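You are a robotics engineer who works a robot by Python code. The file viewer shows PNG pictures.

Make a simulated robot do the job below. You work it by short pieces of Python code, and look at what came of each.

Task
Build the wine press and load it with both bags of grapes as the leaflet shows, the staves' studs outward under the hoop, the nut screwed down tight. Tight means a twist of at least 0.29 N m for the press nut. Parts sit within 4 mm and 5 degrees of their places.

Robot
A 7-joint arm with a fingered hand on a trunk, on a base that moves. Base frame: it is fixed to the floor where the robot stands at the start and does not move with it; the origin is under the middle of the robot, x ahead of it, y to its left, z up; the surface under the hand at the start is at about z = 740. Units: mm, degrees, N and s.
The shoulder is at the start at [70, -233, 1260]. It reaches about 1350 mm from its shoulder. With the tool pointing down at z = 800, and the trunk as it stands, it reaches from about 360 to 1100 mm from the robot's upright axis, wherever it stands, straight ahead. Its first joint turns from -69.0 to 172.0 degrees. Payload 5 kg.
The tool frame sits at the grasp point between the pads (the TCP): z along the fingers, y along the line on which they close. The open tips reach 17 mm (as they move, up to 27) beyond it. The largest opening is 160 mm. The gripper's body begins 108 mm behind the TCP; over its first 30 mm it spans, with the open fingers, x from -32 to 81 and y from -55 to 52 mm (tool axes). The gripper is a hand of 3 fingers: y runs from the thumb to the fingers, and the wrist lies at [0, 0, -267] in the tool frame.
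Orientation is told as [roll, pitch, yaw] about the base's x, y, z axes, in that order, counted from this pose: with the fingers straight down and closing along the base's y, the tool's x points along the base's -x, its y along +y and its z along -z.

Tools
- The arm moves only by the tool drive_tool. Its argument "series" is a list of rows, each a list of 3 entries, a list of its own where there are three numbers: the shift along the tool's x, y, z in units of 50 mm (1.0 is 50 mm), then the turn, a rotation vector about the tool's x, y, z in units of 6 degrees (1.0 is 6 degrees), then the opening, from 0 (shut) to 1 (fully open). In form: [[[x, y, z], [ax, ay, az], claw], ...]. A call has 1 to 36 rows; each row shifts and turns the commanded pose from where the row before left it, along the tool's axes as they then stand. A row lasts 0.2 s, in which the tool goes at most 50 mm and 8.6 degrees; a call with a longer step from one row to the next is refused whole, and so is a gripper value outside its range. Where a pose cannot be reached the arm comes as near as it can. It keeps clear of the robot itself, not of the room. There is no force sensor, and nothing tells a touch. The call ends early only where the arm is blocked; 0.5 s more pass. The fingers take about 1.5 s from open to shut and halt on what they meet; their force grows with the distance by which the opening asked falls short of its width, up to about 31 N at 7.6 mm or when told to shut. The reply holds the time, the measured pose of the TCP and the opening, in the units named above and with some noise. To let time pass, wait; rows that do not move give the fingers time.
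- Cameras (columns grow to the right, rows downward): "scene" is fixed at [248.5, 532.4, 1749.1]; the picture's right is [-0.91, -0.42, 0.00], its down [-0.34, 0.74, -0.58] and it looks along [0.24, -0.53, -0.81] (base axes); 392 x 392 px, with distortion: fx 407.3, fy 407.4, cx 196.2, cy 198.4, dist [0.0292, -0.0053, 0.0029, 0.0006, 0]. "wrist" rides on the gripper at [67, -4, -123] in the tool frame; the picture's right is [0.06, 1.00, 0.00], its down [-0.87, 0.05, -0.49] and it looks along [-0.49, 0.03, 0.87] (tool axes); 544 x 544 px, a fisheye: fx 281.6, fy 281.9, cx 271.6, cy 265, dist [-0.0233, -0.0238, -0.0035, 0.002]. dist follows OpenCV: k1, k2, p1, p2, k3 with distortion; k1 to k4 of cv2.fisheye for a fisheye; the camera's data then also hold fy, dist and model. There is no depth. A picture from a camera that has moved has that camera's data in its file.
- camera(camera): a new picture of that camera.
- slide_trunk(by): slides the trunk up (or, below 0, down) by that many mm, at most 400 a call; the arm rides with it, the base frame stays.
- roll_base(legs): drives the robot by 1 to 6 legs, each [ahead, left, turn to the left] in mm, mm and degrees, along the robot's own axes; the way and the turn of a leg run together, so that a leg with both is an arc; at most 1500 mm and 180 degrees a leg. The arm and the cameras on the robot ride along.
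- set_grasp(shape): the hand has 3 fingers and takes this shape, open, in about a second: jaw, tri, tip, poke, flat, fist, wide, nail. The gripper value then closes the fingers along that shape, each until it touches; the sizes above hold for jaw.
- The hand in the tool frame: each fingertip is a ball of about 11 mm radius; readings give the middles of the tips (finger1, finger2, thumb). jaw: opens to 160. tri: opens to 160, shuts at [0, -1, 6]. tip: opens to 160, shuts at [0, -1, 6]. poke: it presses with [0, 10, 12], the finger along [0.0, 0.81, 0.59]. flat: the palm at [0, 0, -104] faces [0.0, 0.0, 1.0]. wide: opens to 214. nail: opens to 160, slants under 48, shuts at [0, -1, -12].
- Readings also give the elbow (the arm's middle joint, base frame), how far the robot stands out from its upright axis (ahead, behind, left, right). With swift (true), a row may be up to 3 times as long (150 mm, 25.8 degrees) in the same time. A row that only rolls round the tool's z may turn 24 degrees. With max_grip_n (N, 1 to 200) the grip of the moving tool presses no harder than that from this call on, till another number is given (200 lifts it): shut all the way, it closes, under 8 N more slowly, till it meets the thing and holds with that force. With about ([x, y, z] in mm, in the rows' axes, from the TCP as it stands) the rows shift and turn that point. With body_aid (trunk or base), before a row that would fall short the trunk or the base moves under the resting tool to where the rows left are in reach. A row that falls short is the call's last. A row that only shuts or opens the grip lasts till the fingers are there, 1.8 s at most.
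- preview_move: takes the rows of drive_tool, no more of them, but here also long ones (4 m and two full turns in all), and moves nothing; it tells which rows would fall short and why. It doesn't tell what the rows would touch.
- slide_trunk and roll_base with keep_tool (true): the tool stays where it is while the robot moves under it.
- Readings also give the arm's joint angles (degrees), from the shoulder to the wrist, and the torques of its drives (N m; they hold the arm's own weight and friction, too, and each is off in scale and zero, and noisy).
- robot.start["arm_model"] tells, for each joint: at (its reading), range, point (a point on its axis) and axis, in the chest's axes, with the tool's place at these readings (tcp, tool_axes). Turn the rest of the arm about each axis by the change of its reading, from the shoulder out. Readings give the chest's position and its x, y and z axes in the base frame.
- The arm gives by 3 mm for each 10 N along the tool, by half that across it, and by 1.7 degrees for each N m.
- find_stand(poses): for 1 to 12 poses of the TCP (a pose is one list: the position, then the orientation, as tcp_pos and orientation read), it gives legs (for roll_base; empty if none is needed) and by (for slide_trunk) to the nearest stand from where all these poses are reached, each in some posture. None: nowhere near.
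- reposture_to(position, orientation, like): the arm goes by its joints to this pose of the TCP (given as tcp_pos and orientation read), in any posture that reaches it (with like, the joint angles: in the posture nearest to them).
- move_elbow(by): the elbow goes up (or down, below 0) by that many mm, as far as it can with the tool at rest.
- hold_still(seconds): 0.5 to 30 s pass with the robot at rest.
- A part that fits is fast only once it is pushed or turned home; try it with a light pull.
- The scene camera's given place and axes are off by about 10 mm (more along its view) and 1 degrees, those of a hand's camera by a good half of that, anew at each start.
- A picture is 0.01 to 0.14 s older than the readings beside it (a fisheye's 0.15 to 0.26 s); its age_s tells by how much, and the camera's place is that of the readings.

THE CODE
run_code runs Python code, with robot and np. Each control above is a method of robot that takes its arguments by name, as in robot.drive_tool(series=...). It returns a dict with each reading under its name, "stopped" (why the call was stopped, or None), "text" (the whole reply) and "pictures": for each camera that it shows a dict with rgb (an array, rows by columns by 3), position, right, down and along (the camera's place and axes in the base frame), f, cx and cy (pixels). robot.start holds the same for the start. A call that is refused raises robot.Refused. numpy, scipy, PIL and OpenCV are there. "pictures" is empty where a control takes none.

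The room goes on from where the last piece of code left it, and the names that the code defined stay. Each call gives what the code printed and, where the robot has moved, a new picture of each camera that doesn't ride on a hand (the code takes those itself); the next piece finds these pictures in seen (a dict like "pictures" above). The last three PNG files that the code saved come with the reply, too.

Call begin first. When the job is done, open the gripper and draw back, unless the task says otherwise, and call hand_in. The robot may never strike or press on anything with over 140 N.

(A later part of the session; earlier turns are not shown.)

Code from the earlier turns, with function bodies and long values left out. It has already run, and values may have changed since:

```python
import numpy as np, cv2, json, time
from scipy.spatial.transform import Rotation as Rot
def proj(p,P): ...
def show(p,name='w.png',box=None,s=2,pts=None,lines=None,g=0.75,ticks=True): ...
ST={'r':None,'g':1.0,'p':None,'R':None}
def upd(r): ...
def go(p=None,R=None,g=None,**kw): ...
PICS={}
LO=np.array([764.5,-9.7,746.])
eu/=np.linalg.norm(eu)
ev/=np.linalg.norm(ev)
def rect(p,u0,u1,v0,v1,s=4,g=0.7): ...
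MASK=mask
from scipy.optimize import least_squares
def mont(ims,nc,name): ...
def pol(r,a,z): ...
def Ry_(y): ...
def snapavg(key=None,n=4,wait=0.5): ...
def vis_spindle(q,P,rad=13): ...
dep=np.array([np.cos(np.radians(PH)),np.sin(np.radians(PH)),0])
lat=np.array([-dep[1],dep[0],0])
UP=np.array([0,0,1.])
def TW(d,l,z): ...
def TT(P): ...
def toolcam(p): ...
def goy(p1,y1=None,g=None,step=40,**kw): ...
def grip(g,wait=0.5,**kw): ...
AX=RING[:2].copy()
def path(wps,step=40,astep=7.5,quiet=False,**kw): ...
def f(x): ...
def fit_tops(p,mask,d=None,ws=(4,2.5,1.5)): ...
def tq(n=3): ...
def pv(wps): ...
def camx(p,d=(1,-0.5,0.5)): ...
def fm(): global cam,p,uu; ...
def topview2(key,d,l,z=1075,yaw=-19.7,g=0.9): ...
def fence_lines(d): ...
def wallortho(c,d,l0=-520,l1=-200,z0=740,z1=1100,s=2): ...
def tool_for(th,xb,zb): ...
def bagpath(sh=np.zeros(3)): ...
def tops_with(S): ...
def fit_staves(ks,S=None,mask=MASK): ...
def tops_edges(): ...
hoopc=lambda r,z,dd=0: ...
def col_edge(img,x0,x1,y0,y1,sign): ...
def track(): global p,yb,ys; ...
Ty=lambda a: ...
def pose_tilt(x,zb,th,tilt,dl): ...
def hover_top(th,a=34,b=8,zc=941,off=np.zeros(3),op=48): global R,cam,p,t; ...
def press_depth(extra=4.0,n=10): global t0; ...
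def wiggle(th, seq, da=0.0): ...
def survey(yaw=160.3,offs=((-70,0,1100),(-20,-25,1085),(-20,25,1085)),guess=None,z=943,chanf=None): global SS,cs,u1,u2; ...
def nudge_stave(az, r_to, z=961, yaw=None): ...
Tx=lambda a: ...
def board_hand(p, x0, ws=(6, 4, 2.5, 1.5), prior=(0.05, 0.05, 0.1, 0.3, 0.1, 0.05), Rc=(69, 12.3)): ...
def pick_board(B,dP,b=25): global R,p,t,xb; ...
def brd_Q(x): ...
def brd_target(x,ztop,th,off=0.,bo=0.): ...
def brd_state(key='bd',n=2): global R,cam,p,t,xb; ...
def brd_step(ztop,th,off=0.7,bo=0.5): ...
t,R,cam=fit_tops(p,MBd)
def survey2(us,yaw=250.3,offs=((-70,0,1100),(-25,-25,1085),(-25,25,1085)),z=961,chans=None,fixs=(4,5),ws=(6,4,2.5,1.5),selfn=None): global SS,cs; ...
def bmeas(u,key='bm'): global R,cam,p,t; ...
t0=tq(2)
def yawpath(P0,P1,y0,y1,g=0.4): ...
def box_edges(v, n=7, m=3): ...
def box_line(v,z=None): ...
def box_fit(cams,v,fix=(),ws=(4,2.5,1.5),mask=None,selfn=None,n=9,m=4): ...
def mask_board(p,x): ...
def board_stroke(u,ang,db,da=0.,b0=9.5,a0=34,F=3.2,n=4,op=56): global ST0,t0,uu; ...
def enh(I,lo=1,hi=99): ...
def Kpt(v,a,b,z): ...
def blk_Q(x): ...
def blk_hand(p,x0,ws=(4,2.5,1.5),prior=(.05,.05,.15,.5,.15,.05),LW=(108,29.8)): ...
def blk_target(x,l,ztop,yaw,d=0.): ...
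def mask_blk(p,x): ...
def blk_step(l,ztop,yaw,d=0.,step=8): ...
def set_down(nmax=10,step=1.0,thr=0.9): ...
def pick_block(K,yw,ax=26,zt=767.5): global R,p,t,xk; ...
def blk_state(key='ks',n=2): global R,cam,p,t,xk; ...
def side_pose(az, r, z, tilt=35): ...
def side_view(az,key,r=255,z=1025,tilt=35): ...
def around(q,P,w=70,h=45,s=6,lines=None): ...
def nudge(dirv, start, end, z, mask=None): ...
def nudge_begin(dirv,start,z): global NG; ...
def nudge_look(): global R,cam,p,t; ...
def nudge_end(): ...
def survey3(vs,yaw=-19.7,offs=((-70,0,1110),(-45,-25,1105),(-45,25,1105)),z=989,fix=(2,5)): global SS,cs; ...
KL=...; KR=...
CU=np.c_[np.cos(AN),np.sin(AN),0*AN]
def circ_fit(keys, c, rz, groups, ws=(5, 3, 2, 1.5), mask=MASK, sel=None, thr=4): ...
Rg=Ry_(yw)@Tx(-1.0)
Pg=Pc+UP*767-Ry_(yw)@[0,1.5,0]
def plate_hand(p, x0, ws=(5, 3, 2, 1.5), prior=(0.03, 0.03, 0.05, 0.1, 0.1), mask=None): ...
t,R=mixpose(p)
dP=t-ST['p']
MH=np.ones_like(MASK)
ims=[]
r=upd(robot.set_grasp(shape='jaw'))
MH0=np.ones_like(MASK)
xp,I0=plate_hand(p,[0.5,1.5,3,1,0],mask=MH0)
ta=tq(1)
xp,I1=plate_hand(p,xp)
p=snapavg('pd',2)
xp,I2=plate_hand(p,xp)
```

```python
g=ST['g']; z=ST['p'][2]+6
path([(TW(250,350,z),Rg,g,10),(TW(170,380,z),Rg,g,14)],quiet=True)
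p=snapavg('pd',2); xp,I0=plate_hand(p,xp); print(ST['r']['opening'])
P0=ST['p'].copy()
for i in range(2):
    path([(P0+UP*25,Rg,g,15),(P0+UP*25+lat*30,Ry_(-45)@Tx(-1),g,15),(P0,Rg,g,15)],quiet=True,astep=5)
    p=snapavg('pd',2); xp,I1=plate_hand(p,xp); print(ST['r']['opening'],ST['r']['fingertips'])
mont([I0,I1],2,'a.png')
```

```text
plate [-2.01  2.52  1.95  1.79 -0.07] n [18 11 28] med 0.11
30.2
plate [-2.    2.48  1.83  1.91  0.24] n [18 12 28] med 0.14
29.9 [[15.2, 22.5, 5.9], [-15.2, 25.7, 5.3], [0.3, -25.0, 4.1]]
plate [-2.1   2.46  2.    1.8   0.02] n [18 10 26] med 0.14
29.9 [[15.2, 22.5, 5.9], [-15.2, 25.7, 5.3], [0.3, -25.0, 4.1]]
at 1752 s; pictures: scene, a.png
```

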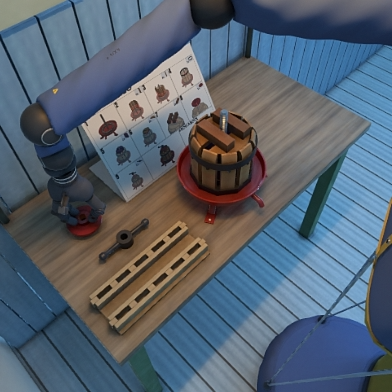

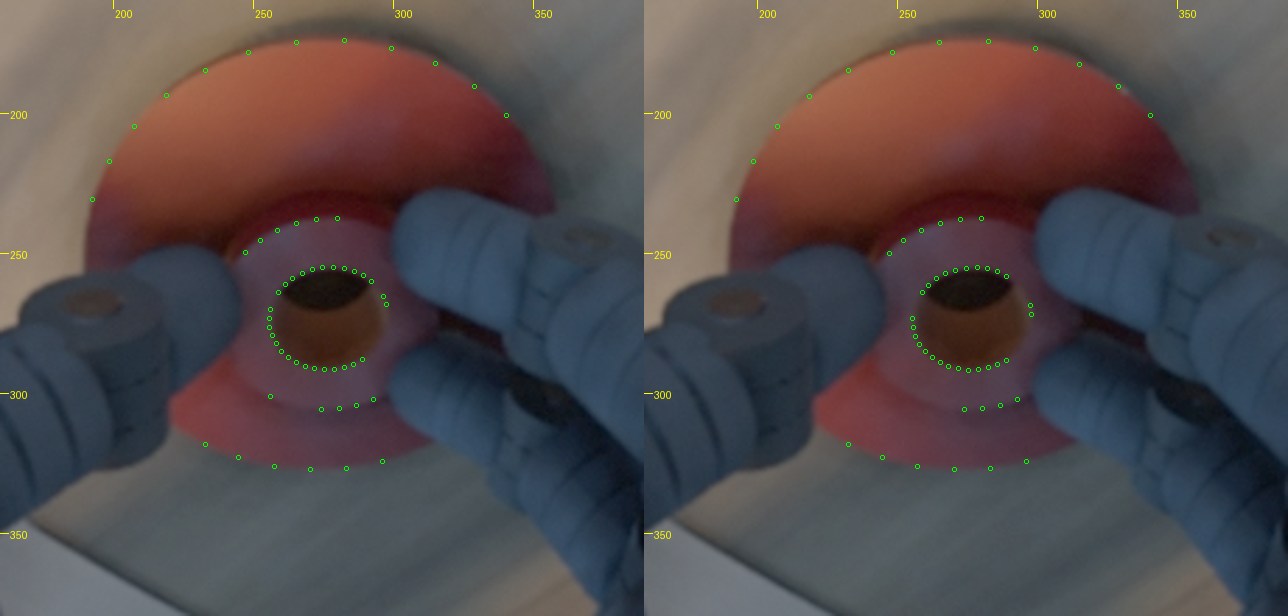

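```python
def pl_Q(x): return Rot.from_rotvec([x[3],x[4],0],degrees=True).as_matrix()
def pl_target(x,zb,yaw,H=22.):
    R=Ry_(yaw)@pl_Q(x).T; return np.array([AX[0],AX[1],zb])-R@(x[:3]+pl_Q(x)@[0,0,H]),R
def mask_pl(p,x,r=52,dz=(14,22)):
    M=MASK.copy(); q=toolcam(p); uv=proj(q,np.concatenate([x[:3]+(CU*r+[0,0,h_])@pl_Q(x).T for h_ in dz])); B_=np.zeros_like(M); cv2.fillConvexPoly(B_,cv2.convexHull(uv.astype(np.int32)),1)
    M[cv2.dilate(B_,np.ones((7,7),np.uint8))>0]=0; M[MH==0]=0; return M
def pl_state(key='ps',n=3):
    global p,t,R,cam,xp
    p=snapavg(key,n); xp,I2=plate_hand(p,xp,ws=(3,2,1.5)); t,R,cam=fit_tops(p,mask_pl(p,xp))
    print('TCP',TT(t),'hole bottom',TT(t+R@(xp[:3]+pl_Q(xp)@[0,0,22])),'axis',((R@pl_Q(xp))[:,2]@np.c_[dep,lat])*57.3,ST['r']['opening'],ST['r']['joint torques'])
    Ls=[np.array([pol(r_,a,z_) for a in range(0,361,15)]) for r_,z_ in ((6.8,1040.6),(9.5,1037.5))]
    mont([show(cam,None,box=(120,80,420,380),s=2.3,pts=tops_edges()[0]),show(cam,None,box=(235,230,315,310),s=8,lines=Ls,g=0.55),show(cam,None,box=(235,230,315,310),s=8,g=0.55)],3,'a.png')
def pl_step(zb,yaw,step=6,off=np.zeros(3)):
    dP=t-ST['p']; dR=R@ST['R'].T
    Pt,Rt=pl_target(xp,zb,yaw); Pc=Pt-dP+off; P0=Pc.copy(); P0[2]=ST['p'][2]
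    path([(P0,dR.T@Rt,ST['g'],3),(Pc,dR.T@Rt,ST['g'],step)],astep=2,quiet=True); pl_state()
YP=20.
Pt,Rt=pl_target(xp,1068,YP)
W=[(TW(130,380,950),Ry_(-40)@Tx(-1),g,18),(TW(40,300,1095),Ry_(0)@Tx(-1),g,18),(Pt,Rt,g,18)]
ok=pv([w[:3] for w in W]+[(Pt-UP*80,Rt,g)]); print(ok)
if ok.startswith('every'):
    path(W[:2],astep=5); p=snapavg('t',1); x1,I=plate_hand(p,xp,ws=(3,2,1.5))
    if x1[2]<3:
        path(W[2:],astep=5); ST['yaw']=YP; pl_state()
```

```text
every row is in reach
at [ 671.9   77.5 1092.9] err [ 0.99 -0.78 -2.1 ] aerr [-0.  -0.1 -0.3] open 29.8 q [112.2, 17.6, -111.6, 104.4, -69.6, 16.6, 85.7]
plate [-2.34  2.2   2.18  0.88  0.48] n [19 20 36] med 0.14
at [ 530.6 -195.1 1089.1] err [-0.41 -1.33 -2.82] aerr [-0.21 -0.59  0.1 ] open 29.5 q [120.0, 48.7, -119.2, 130.5, -71.7, 11.1, 58.2]
plate [-2.61  1.97  2.41  0.04  0.58] n [19 19 29] med 0.16
tops d [ 1.48  0.59 -0.93] 45 0.09
TCP [   1.36   -4.25 1087.74] hole bottom [   1.67   -0.64 1063.4 ] axis [-1.08  0.98] 29.5 [27.13, -9.92, 23.1, -0.6, 0.15, 0.59, -0.45]
at 1762 s; pictures: scene
```

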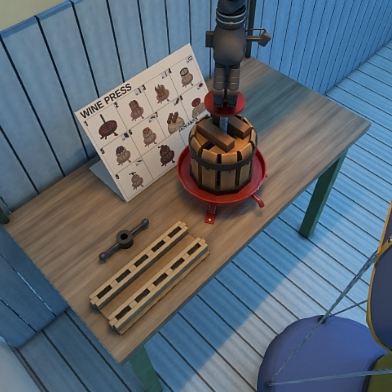

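```python
def pl_state(key='ps',n=3):
    global p,t,R,cam,xp
    p=snapavg(key,n); xp,I2=plate_hand(p,xp,ws=(3,2,1.5),prior=(.03,.03,.05,.6,.6)); t,R,cam=fit_tops(p,mask_pl(p,xp))
    print('TCP',TT(t),'hole bottom',TT(t+R@(xp[:3]+pl_Q(xp)@[0,0,22])),'axis',((R@pl_Q(xp))[:,2]@np.c_[dep,lat])*57.3,ST['r']['opening'],ST['r']['joint torques'])
    Ls=[np.array([pol(r_,a,z_) for a in range(0,361,15)]) for r_,z_ in ((6.8,1040.6),(9.5,1037.5))]
    mont([show(cam,None,box=(120,80,420,380),s=2.1,pts=tops_edges()[0]),I2,show(cam,None,box=(235,230,315,310),s=7.8,lines=Ls,g=0.55),show(cam,None,box=(235,230,315,310),s=7.8,g=0.55)],2,'a.png')
xp[3:]=[1.2,0.2]
pl_step(1046,YP)
```

```text
plate [-2.51  1.65  2.32  0.31  0.3 ] n [19 18 29] med 0.19
tops d [ 0.43  0.48 -1.28] 45 0.14
TCP [   0.16   -3.29 1071.31] hole bottom [   0.76   -0.03 1047.05] axis [-0.65  0.88] 29.5 [28.0, -8.74, 22.76, 0.04, 0.02, 0.5, -0.47]
at 1763 s; pictures: scene, a.png
```

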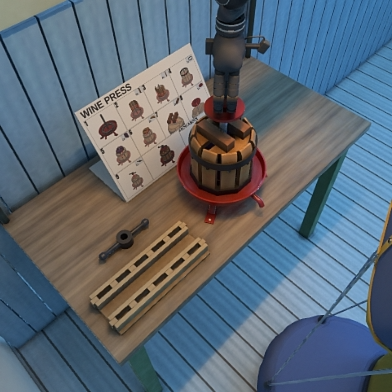

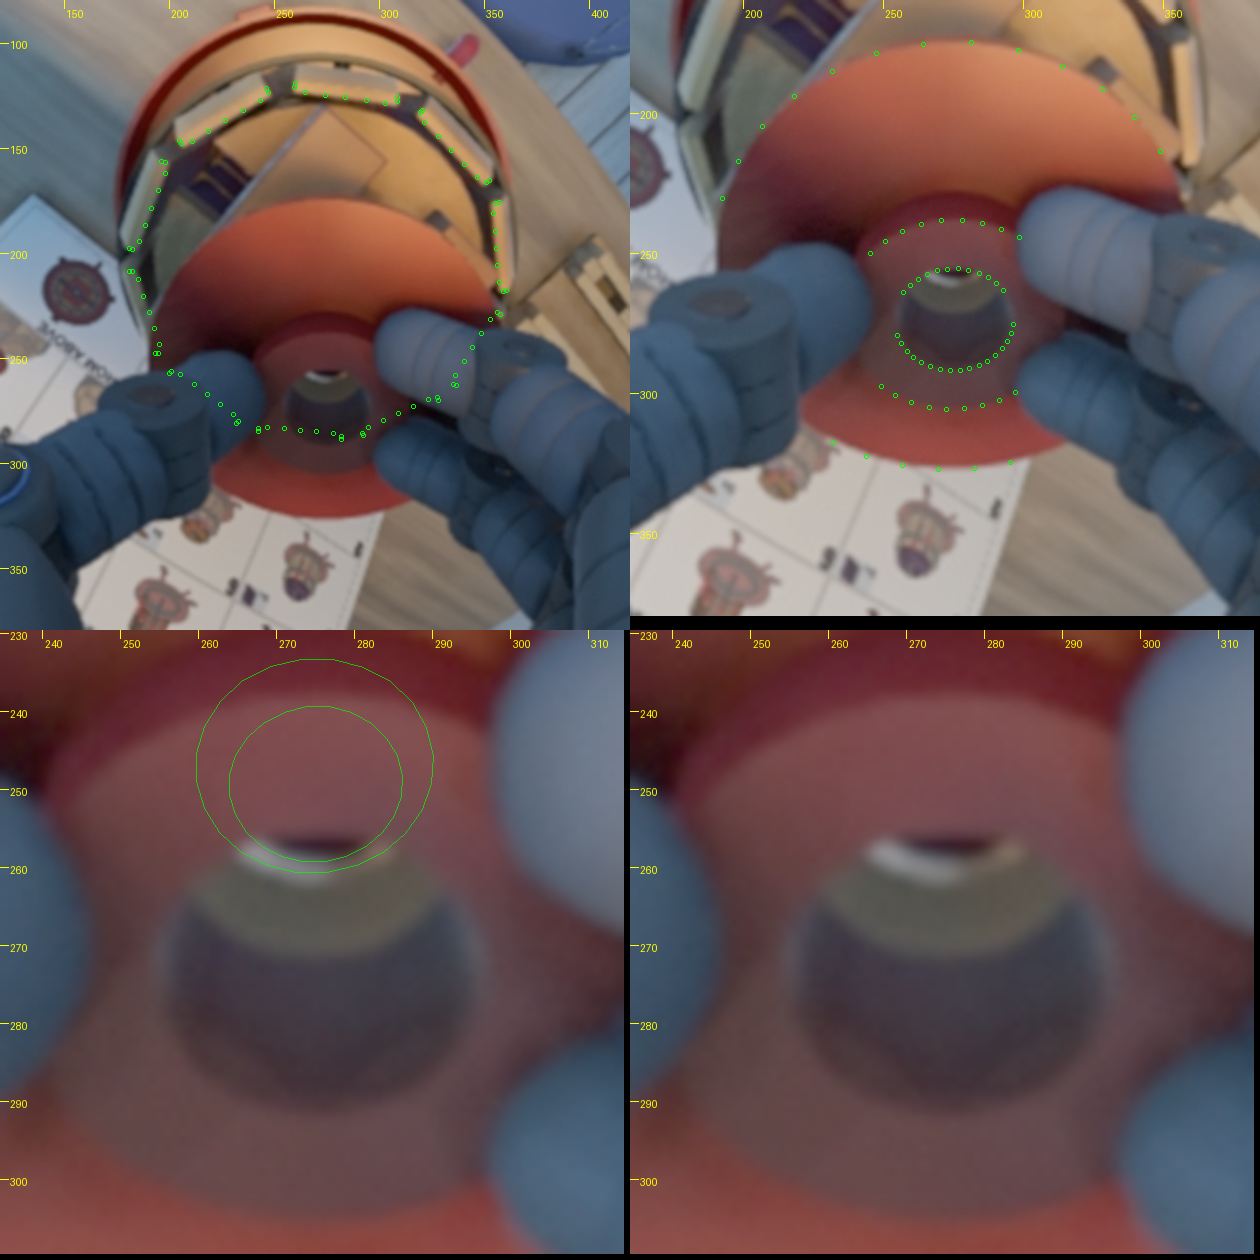

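```python
t0=tq(2)
go(ST['p']-dep*0.6,quiet=True)
for i in range(7):
    go(ST['p']-UP*2.5,quiet=True); dt=tq(1)-t0; print(i,dt.round(2))
    if dt[2]<-2.5: break
pl_state()
```

```text
0 [ 0.19  0.41 -0.14  0.06  0.05 -0.01 -0.01]
1 [-0.02  0.51 -0.1  -0.03  0.02  0.07 -0.01]
2 [-0.11  0.27  0.02 -0.26  0.06  0.08 -0.06]
3 [ 0.32  0.65  0.14  0.17  0.05  0.05 -0.02]
4 [-0.13  0.38 -0.08  0.03  0.07  0.02 -0.03]
5 [ 0.21  0.64 -0.24  0.2   0.08  0.08 -0.06]
6 [ 0.48  0.74  0.02  0.12  0.03  0.03 -0.02]
plate [-2.43  1.83  2.29  0.24 -0.04] n [19 19 34] med 0.19
tops d [ 0.96 -0.39 -0.99] 49 0.15
TCP [   0.64   -3.28 1054.14] hole bottom [   1.13    0.21 1029.92] axis [-0.48  1.23] 29.3 [28.1, -8.49, 22.68, 0.55, 0.04, 0.56, -0.47]
at 1773 s; pictures: scene, a.png
```

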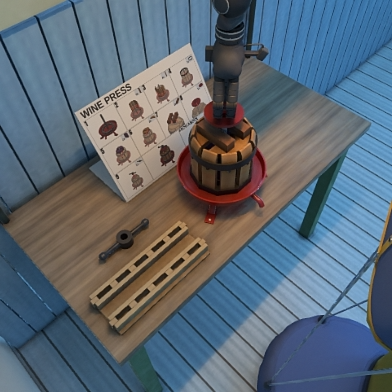

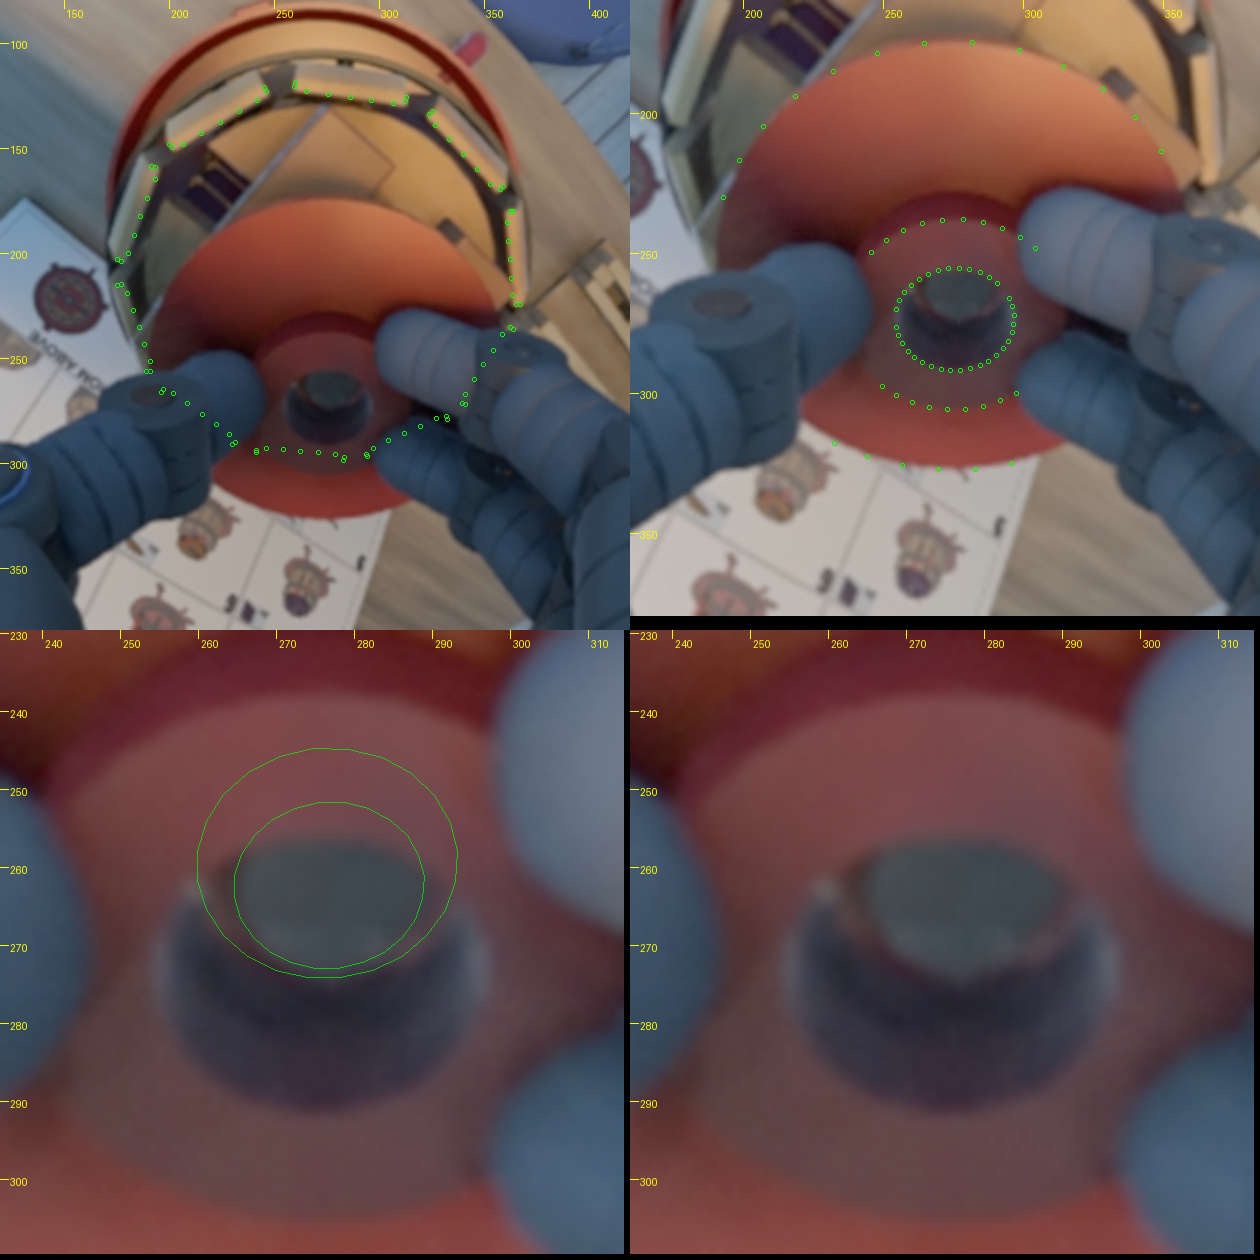

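```python
go(ST['p']-dep*0.6,quiet=True)
for i in range(7):
    go(ST['p']-UP*5,step=3,quiet=True); dt=tq(1)-t0; print(i,dt.round(2))
    if dt[2]<-2.5: break
set_down(10,thr=1.6)
pl_state()
```

```text
0 [ 0.27  0.45 -0.02  0.56  0.    0.03  0.  ]
1 [ 0.04  1.29 -0.29  0.67 -0.36  0.01 -0.03]
2 [ 0.43  1.47 -0.33  1.08 -0.2   0.14  0.01]
3 [ 0.89  1.32 -0.88  0.61 -1.   -0.09  0.01]
4 [ 0.21  2.44 -2.    0.62 -1.54 -0.18  0.  ]
5 [-0.89  2.89 -3.54  0.55 -1.1  -0.15 -0.01]
down 3.0 [-1.18 -0.1  -2.27  0.16 -0.12  0.12 -0.03]
plate [-1.81  1.94  0.89 -0.11 -0.47] n [12  8 10] med 0.21
tops d [ 0.78 -0.45  0.41] 46 0.12
TCP [  -0.03   -3.63 1024.35] hole bottom [  -0.03   -0.27 1001.53] axis [-0.37  1.78] 23.2 [24.24, -7.01, 16.25, 1.63, -0.63, 0.44, -0.49]
at 1785 s; pictures: scene, a.png
```

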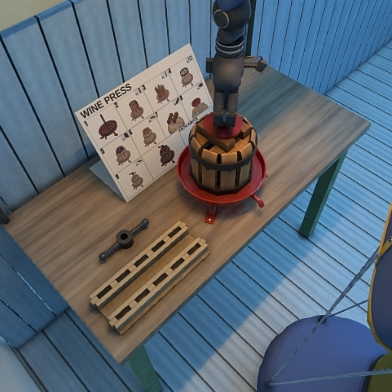

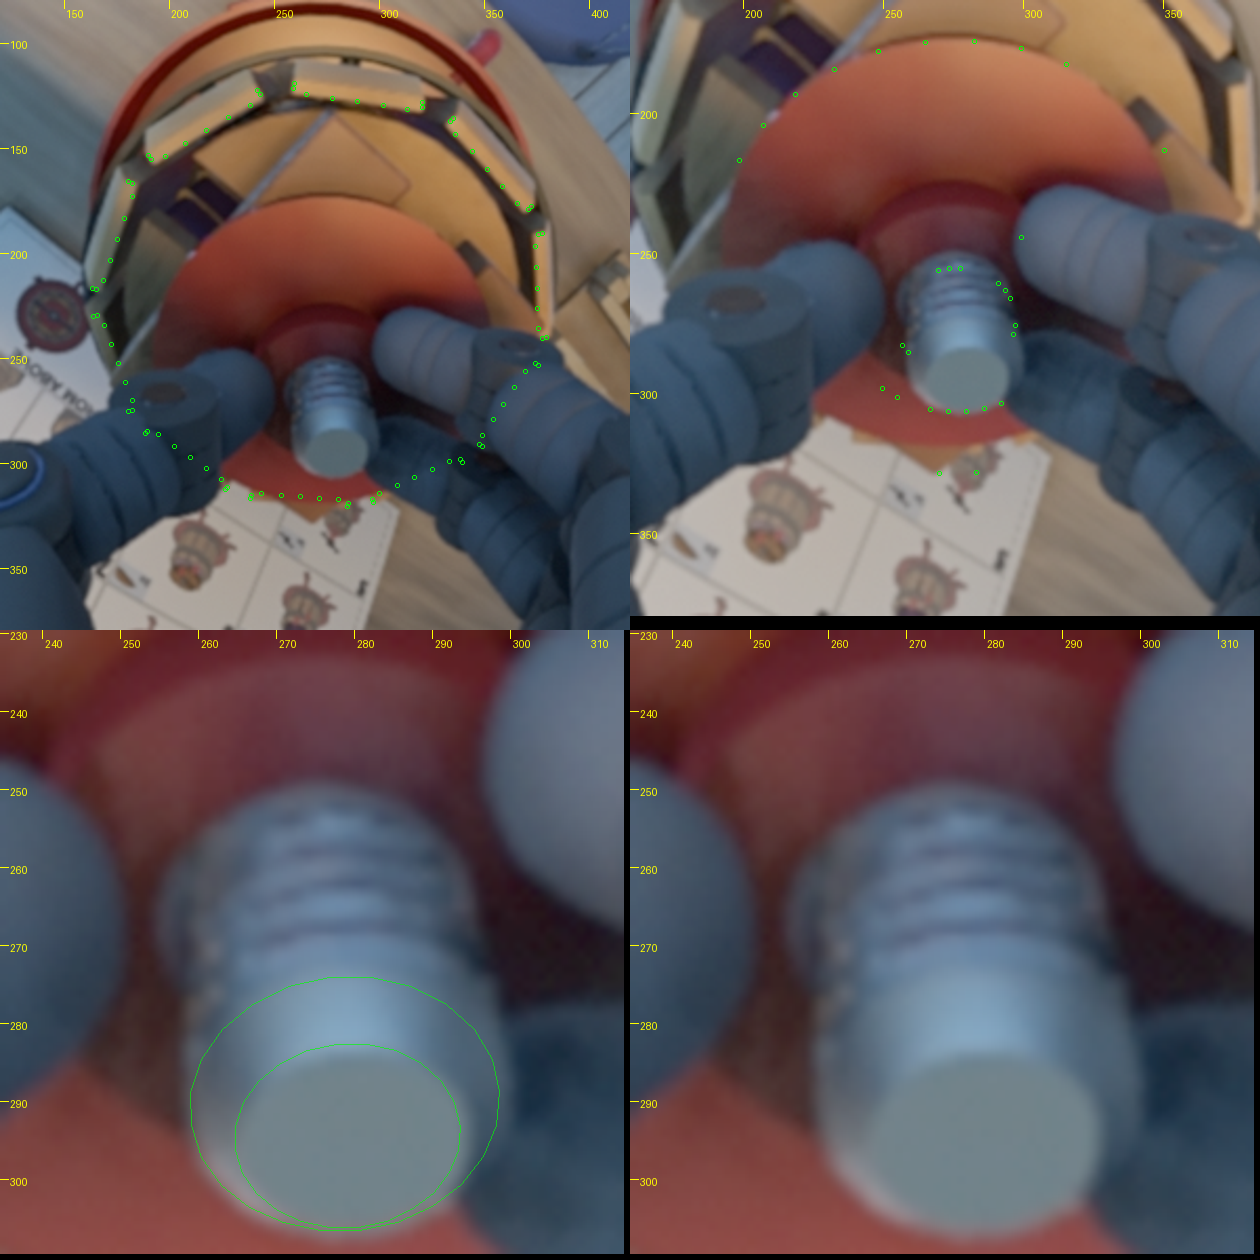

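```python
go(ST['p']+UP*8,step=3,quiet=True); grip(70/160)
go(ST['p']+UP*80,step=20,quiet=True)
(KL,KR),ims=survey3([KL,KR],yaw=70.3,z=997)
cpl2,rs,zs,cq,Ls=circ_fit(['k0','k1','k2'],AX,[(49.4,997),(20.7,1011)],[0,1],sel=vis_spindle,ws=(4,2.5,1.5))
qa=side_view(-90,'sv0')
mont(ims[:2],2,'a.png'); around(qa,TW(0,0,990),w=130,h=70,s=5,lines=[box_line(KL),box_line(KR)]+Ls).save('b.png')
```

```text
open 69.4 [[15.1, 45.1, 7.0], [-15.2, 45.9, 7.7], [-0.6, -47.0, 4.3]] None
az [72, 36, 0, -36, -72, -108, -144, -180, 144, 108]
dr [-0.9 -0.7 -0.4 -0.3 -0.3 -0.3 -0.6 -0.7 -0.8 -0.8]
dt [-0.3 -0.1 -0.5 -0.4 -0.   0.3  0.2  0.2  0.5 -0.1]
[[ 0.5 -1.3 -1. ]
 [ 0.2 -1.6 -1.8]
 [ 1.1 -0.9 -2. ]] 0.12
box [ -0.89  28.73 989.  ] th 0.73 L,W [108.92  29.  ] med 0.3 [17, 14, 6]
box [  0.57 -31.14 989.  ] th 1.21 L,W [108.28  28.99] med 0.29 [18, 19, 13]
centre [ 532.71 -190.06] [0.34 0.78] r [49.33 20.57] z [1000.2  1014.66] med 0.14 [69, 67, 53]
[[-0.1  0.2  0.6]
 [-0.2 -0.5 -0.3]
 [ 0.3  0.3 -0.3]]
at 1806 s; pictures: scene, a.png, b.png
```

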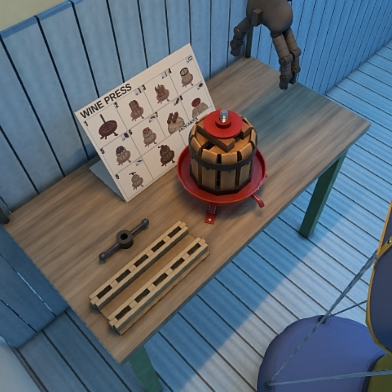

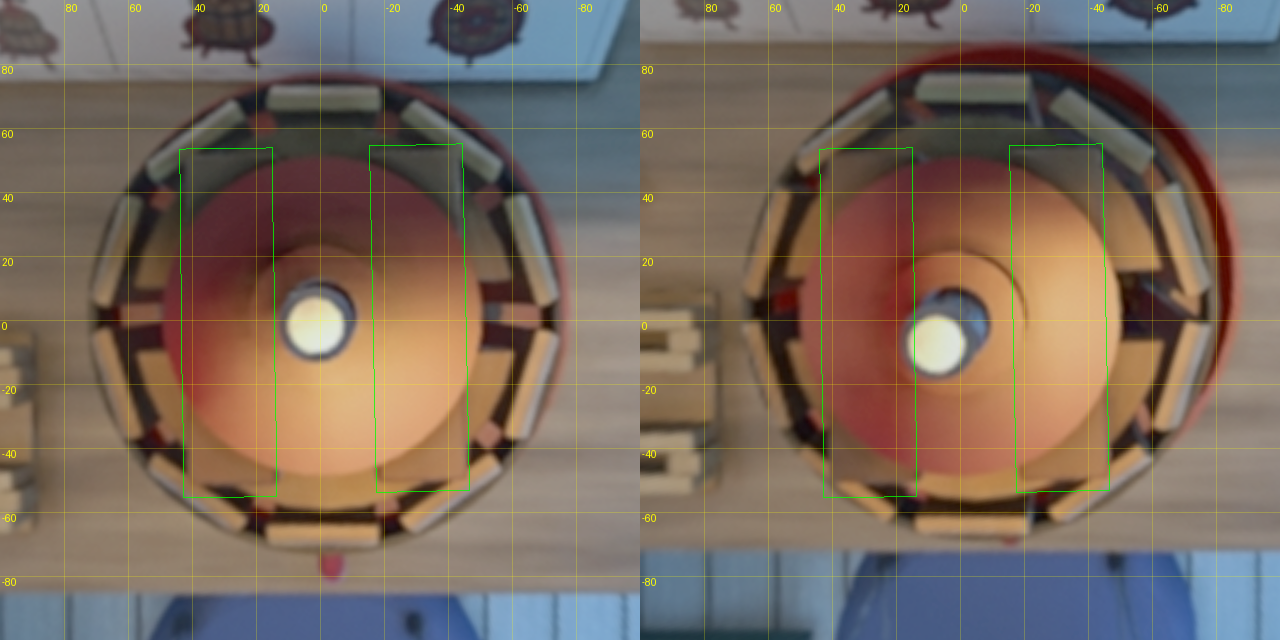

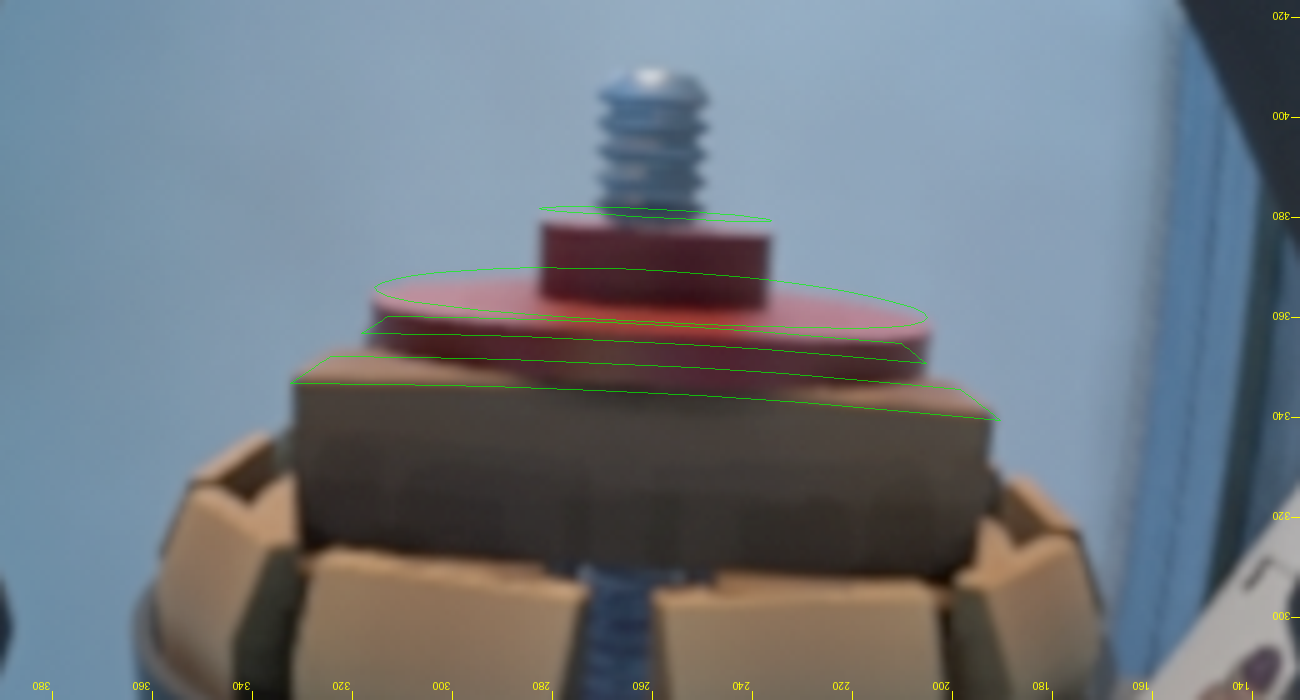

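```python
goy(TW(-20,0,1120),40,quiet=True); goy(TW(20,300,1100),-19.7,quiet=True)
V=[(70,335,920,-19.7),(20,370,860,-19.7),(110,310,860,-19.7)]
print(pv([(TW(d,l,z),Ry_(y),0.6) for d,l,z,y in V]))
for i,(d,l,z,y) in enumerate(V):
    goy(TW(d,l,z),y,g=0.6); snapavg(f'N{i}',3,wait=0.8)
cn=[camx(PICS[f'N{i}'],(0,0,0)) for i in range(3)]
mont([enh(around(q,TW(48,335,765),w=125,h=55,s=5),0.2,99.8) for q in cn],1,'a.png')
best=[]
for k,q in PICS.items():
    if k.startswith('l') and 'rgb' in q:
        P=LO+eu*55+ev*45; c=np.array(q['position']); uv=proj(q,P[None])[0]
        if np.hypot(*(uv-272))<220: best.append((np.linalg.norm(P-c),k))
print(sorted(best))
mont([enh(rect(PICS[k],0,230,-5,105,s=4)) for d,k in sorted(best)[:2]],2,'b.png')
```

```text
every row is in reach
at [713.9  99.1 918.5] err [ 2.95 -2.02 -1.5 ] aerr [ 0.12 -0.26 -0.1 ] open 94.7 q [101.3, 11.0, -119.9, 93.6, -61.7, 8.7, 101.2]
at [678.7 150.5 858.7] err [ 3.03 -0.42 -1.3 ] aerr [ 0.03 -0.22 -0.1 ] open 94.7 q [96.3, 6.4, -120.2, 92.6, -60.4, 4.3, 105.1]
at [741.6  61.8 857.8] err [ 1.42 -2.3  -2.2 ] aerr [ 0.12 -0.26  0.  ] open 94.8 q [97.3, 12.2, -123.2, 88.7, -58.3, 7.3, 95.9]
[(np.float64(190.67942234447082), 'l10'), (np.float64(210.069998039214), 'l9'), (np.float64(236.25379519330713), 'l8'), (np.float64(253.53541134673392), 'l1'), (np.float64(275.50593251384055), 'l2'), (np.float64(296.87138688948596), 'l7'), (np.float64(327.88088141564674), 'l3')]
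at 1817 s; pictures: scene, a.png, b.png
```

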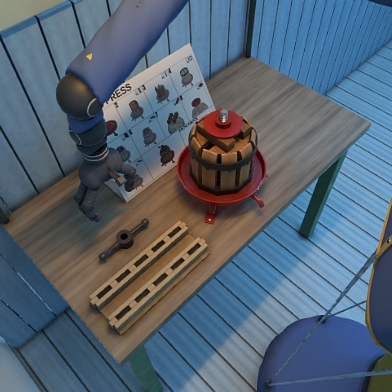

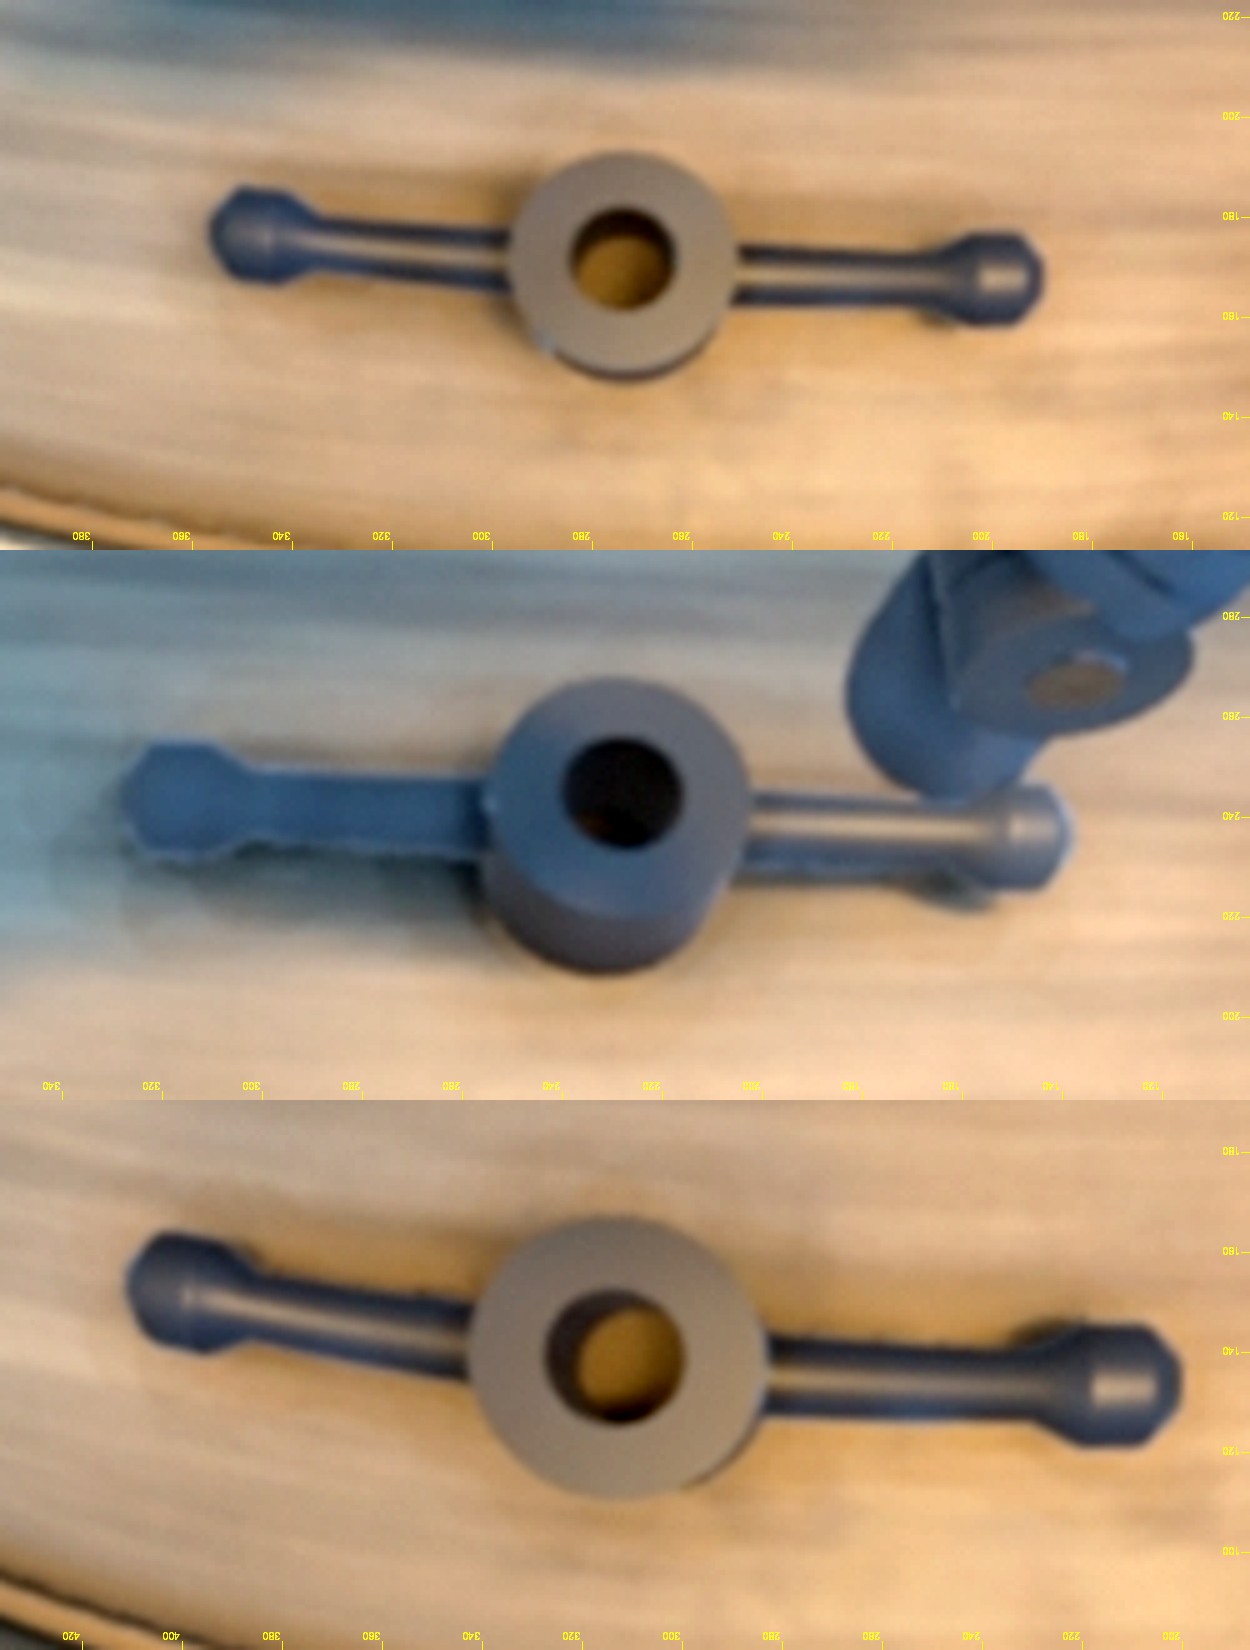

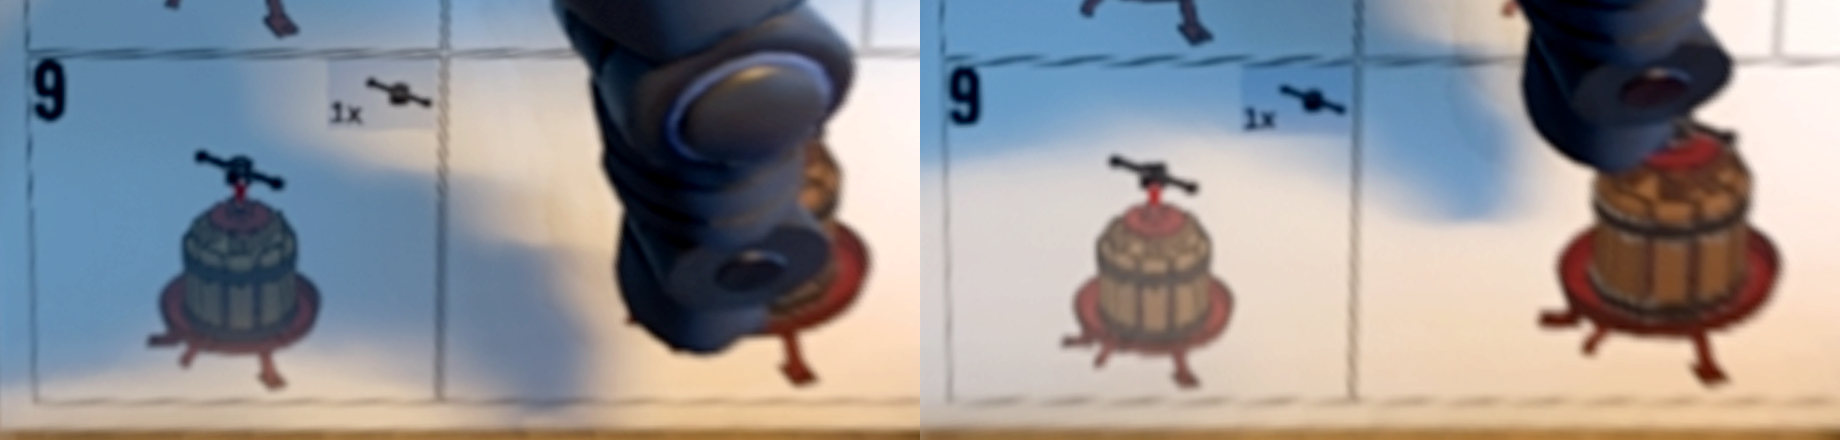

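```python
cnut,rs,zs,cq,Ls=circ_fit(['N0','N1','N2'],TW(48,333,0),[(22,770),(10,770)],[0,0])
def unrot(q,P,w,h,s,xy):
    u=proj(q,np.array(P)[None])[0]; x0,y0=int(u[0]-w),int(u[1]-h); W,H=(int(u[0]+w)-x0),(int(u[1]+h)-y0)
    return np.array([x0+W-xy[0]/s-0.5,y0+H-xy[1]/s-0.5])
cen=TW(48,335,765)
for name,pix in {'left knob':[(262,236),(182,800-550),(187,1293-1100)],'right knob':[(996,279),(1025,836-550),(1120,1385-1100)]}.items():
    uv=[unrot(q,cen,125,55,5,xy) for q,xy in zip(cn,pix)]
    s=least_squares(lambda X:np.concatenate([proj(q,X[None])[0]-u for q,u in zip(cq,uv)]),cen); print(name,TT(s.x),s.fun.round(1))
Lb=[np.r_[CU,CU[:1]]*r+[cnut[0],cnut[1],740] for r in rs]
mont([enh(around(q,[cnut[0],cnut[1],760],w=50,h=50,s=6,lines=Ls+Lb),0.2,99.8) for q in cq],3,'a.png')
```

```text
centre [691.   107.88] [ 48.94 334.64] r [21.92 10.56] z [773.32] med 0.11 [67, 65, 69]
[[ 0.6  0.3  0.3]
 [-0.5 -0.5 -0.5]
 [-0.1  0.3  0.1]]
left knob [ 48.73 409.31 761.3 ] [ 0.1 -0.1  0.1  0.2 -0.2 -0.1]
right knob [ 48.83 259.   762.5 ] [-0.5  0.   0.6  0.3 -0.1 -0.3]
at 1817 s; pictures: a.png
```

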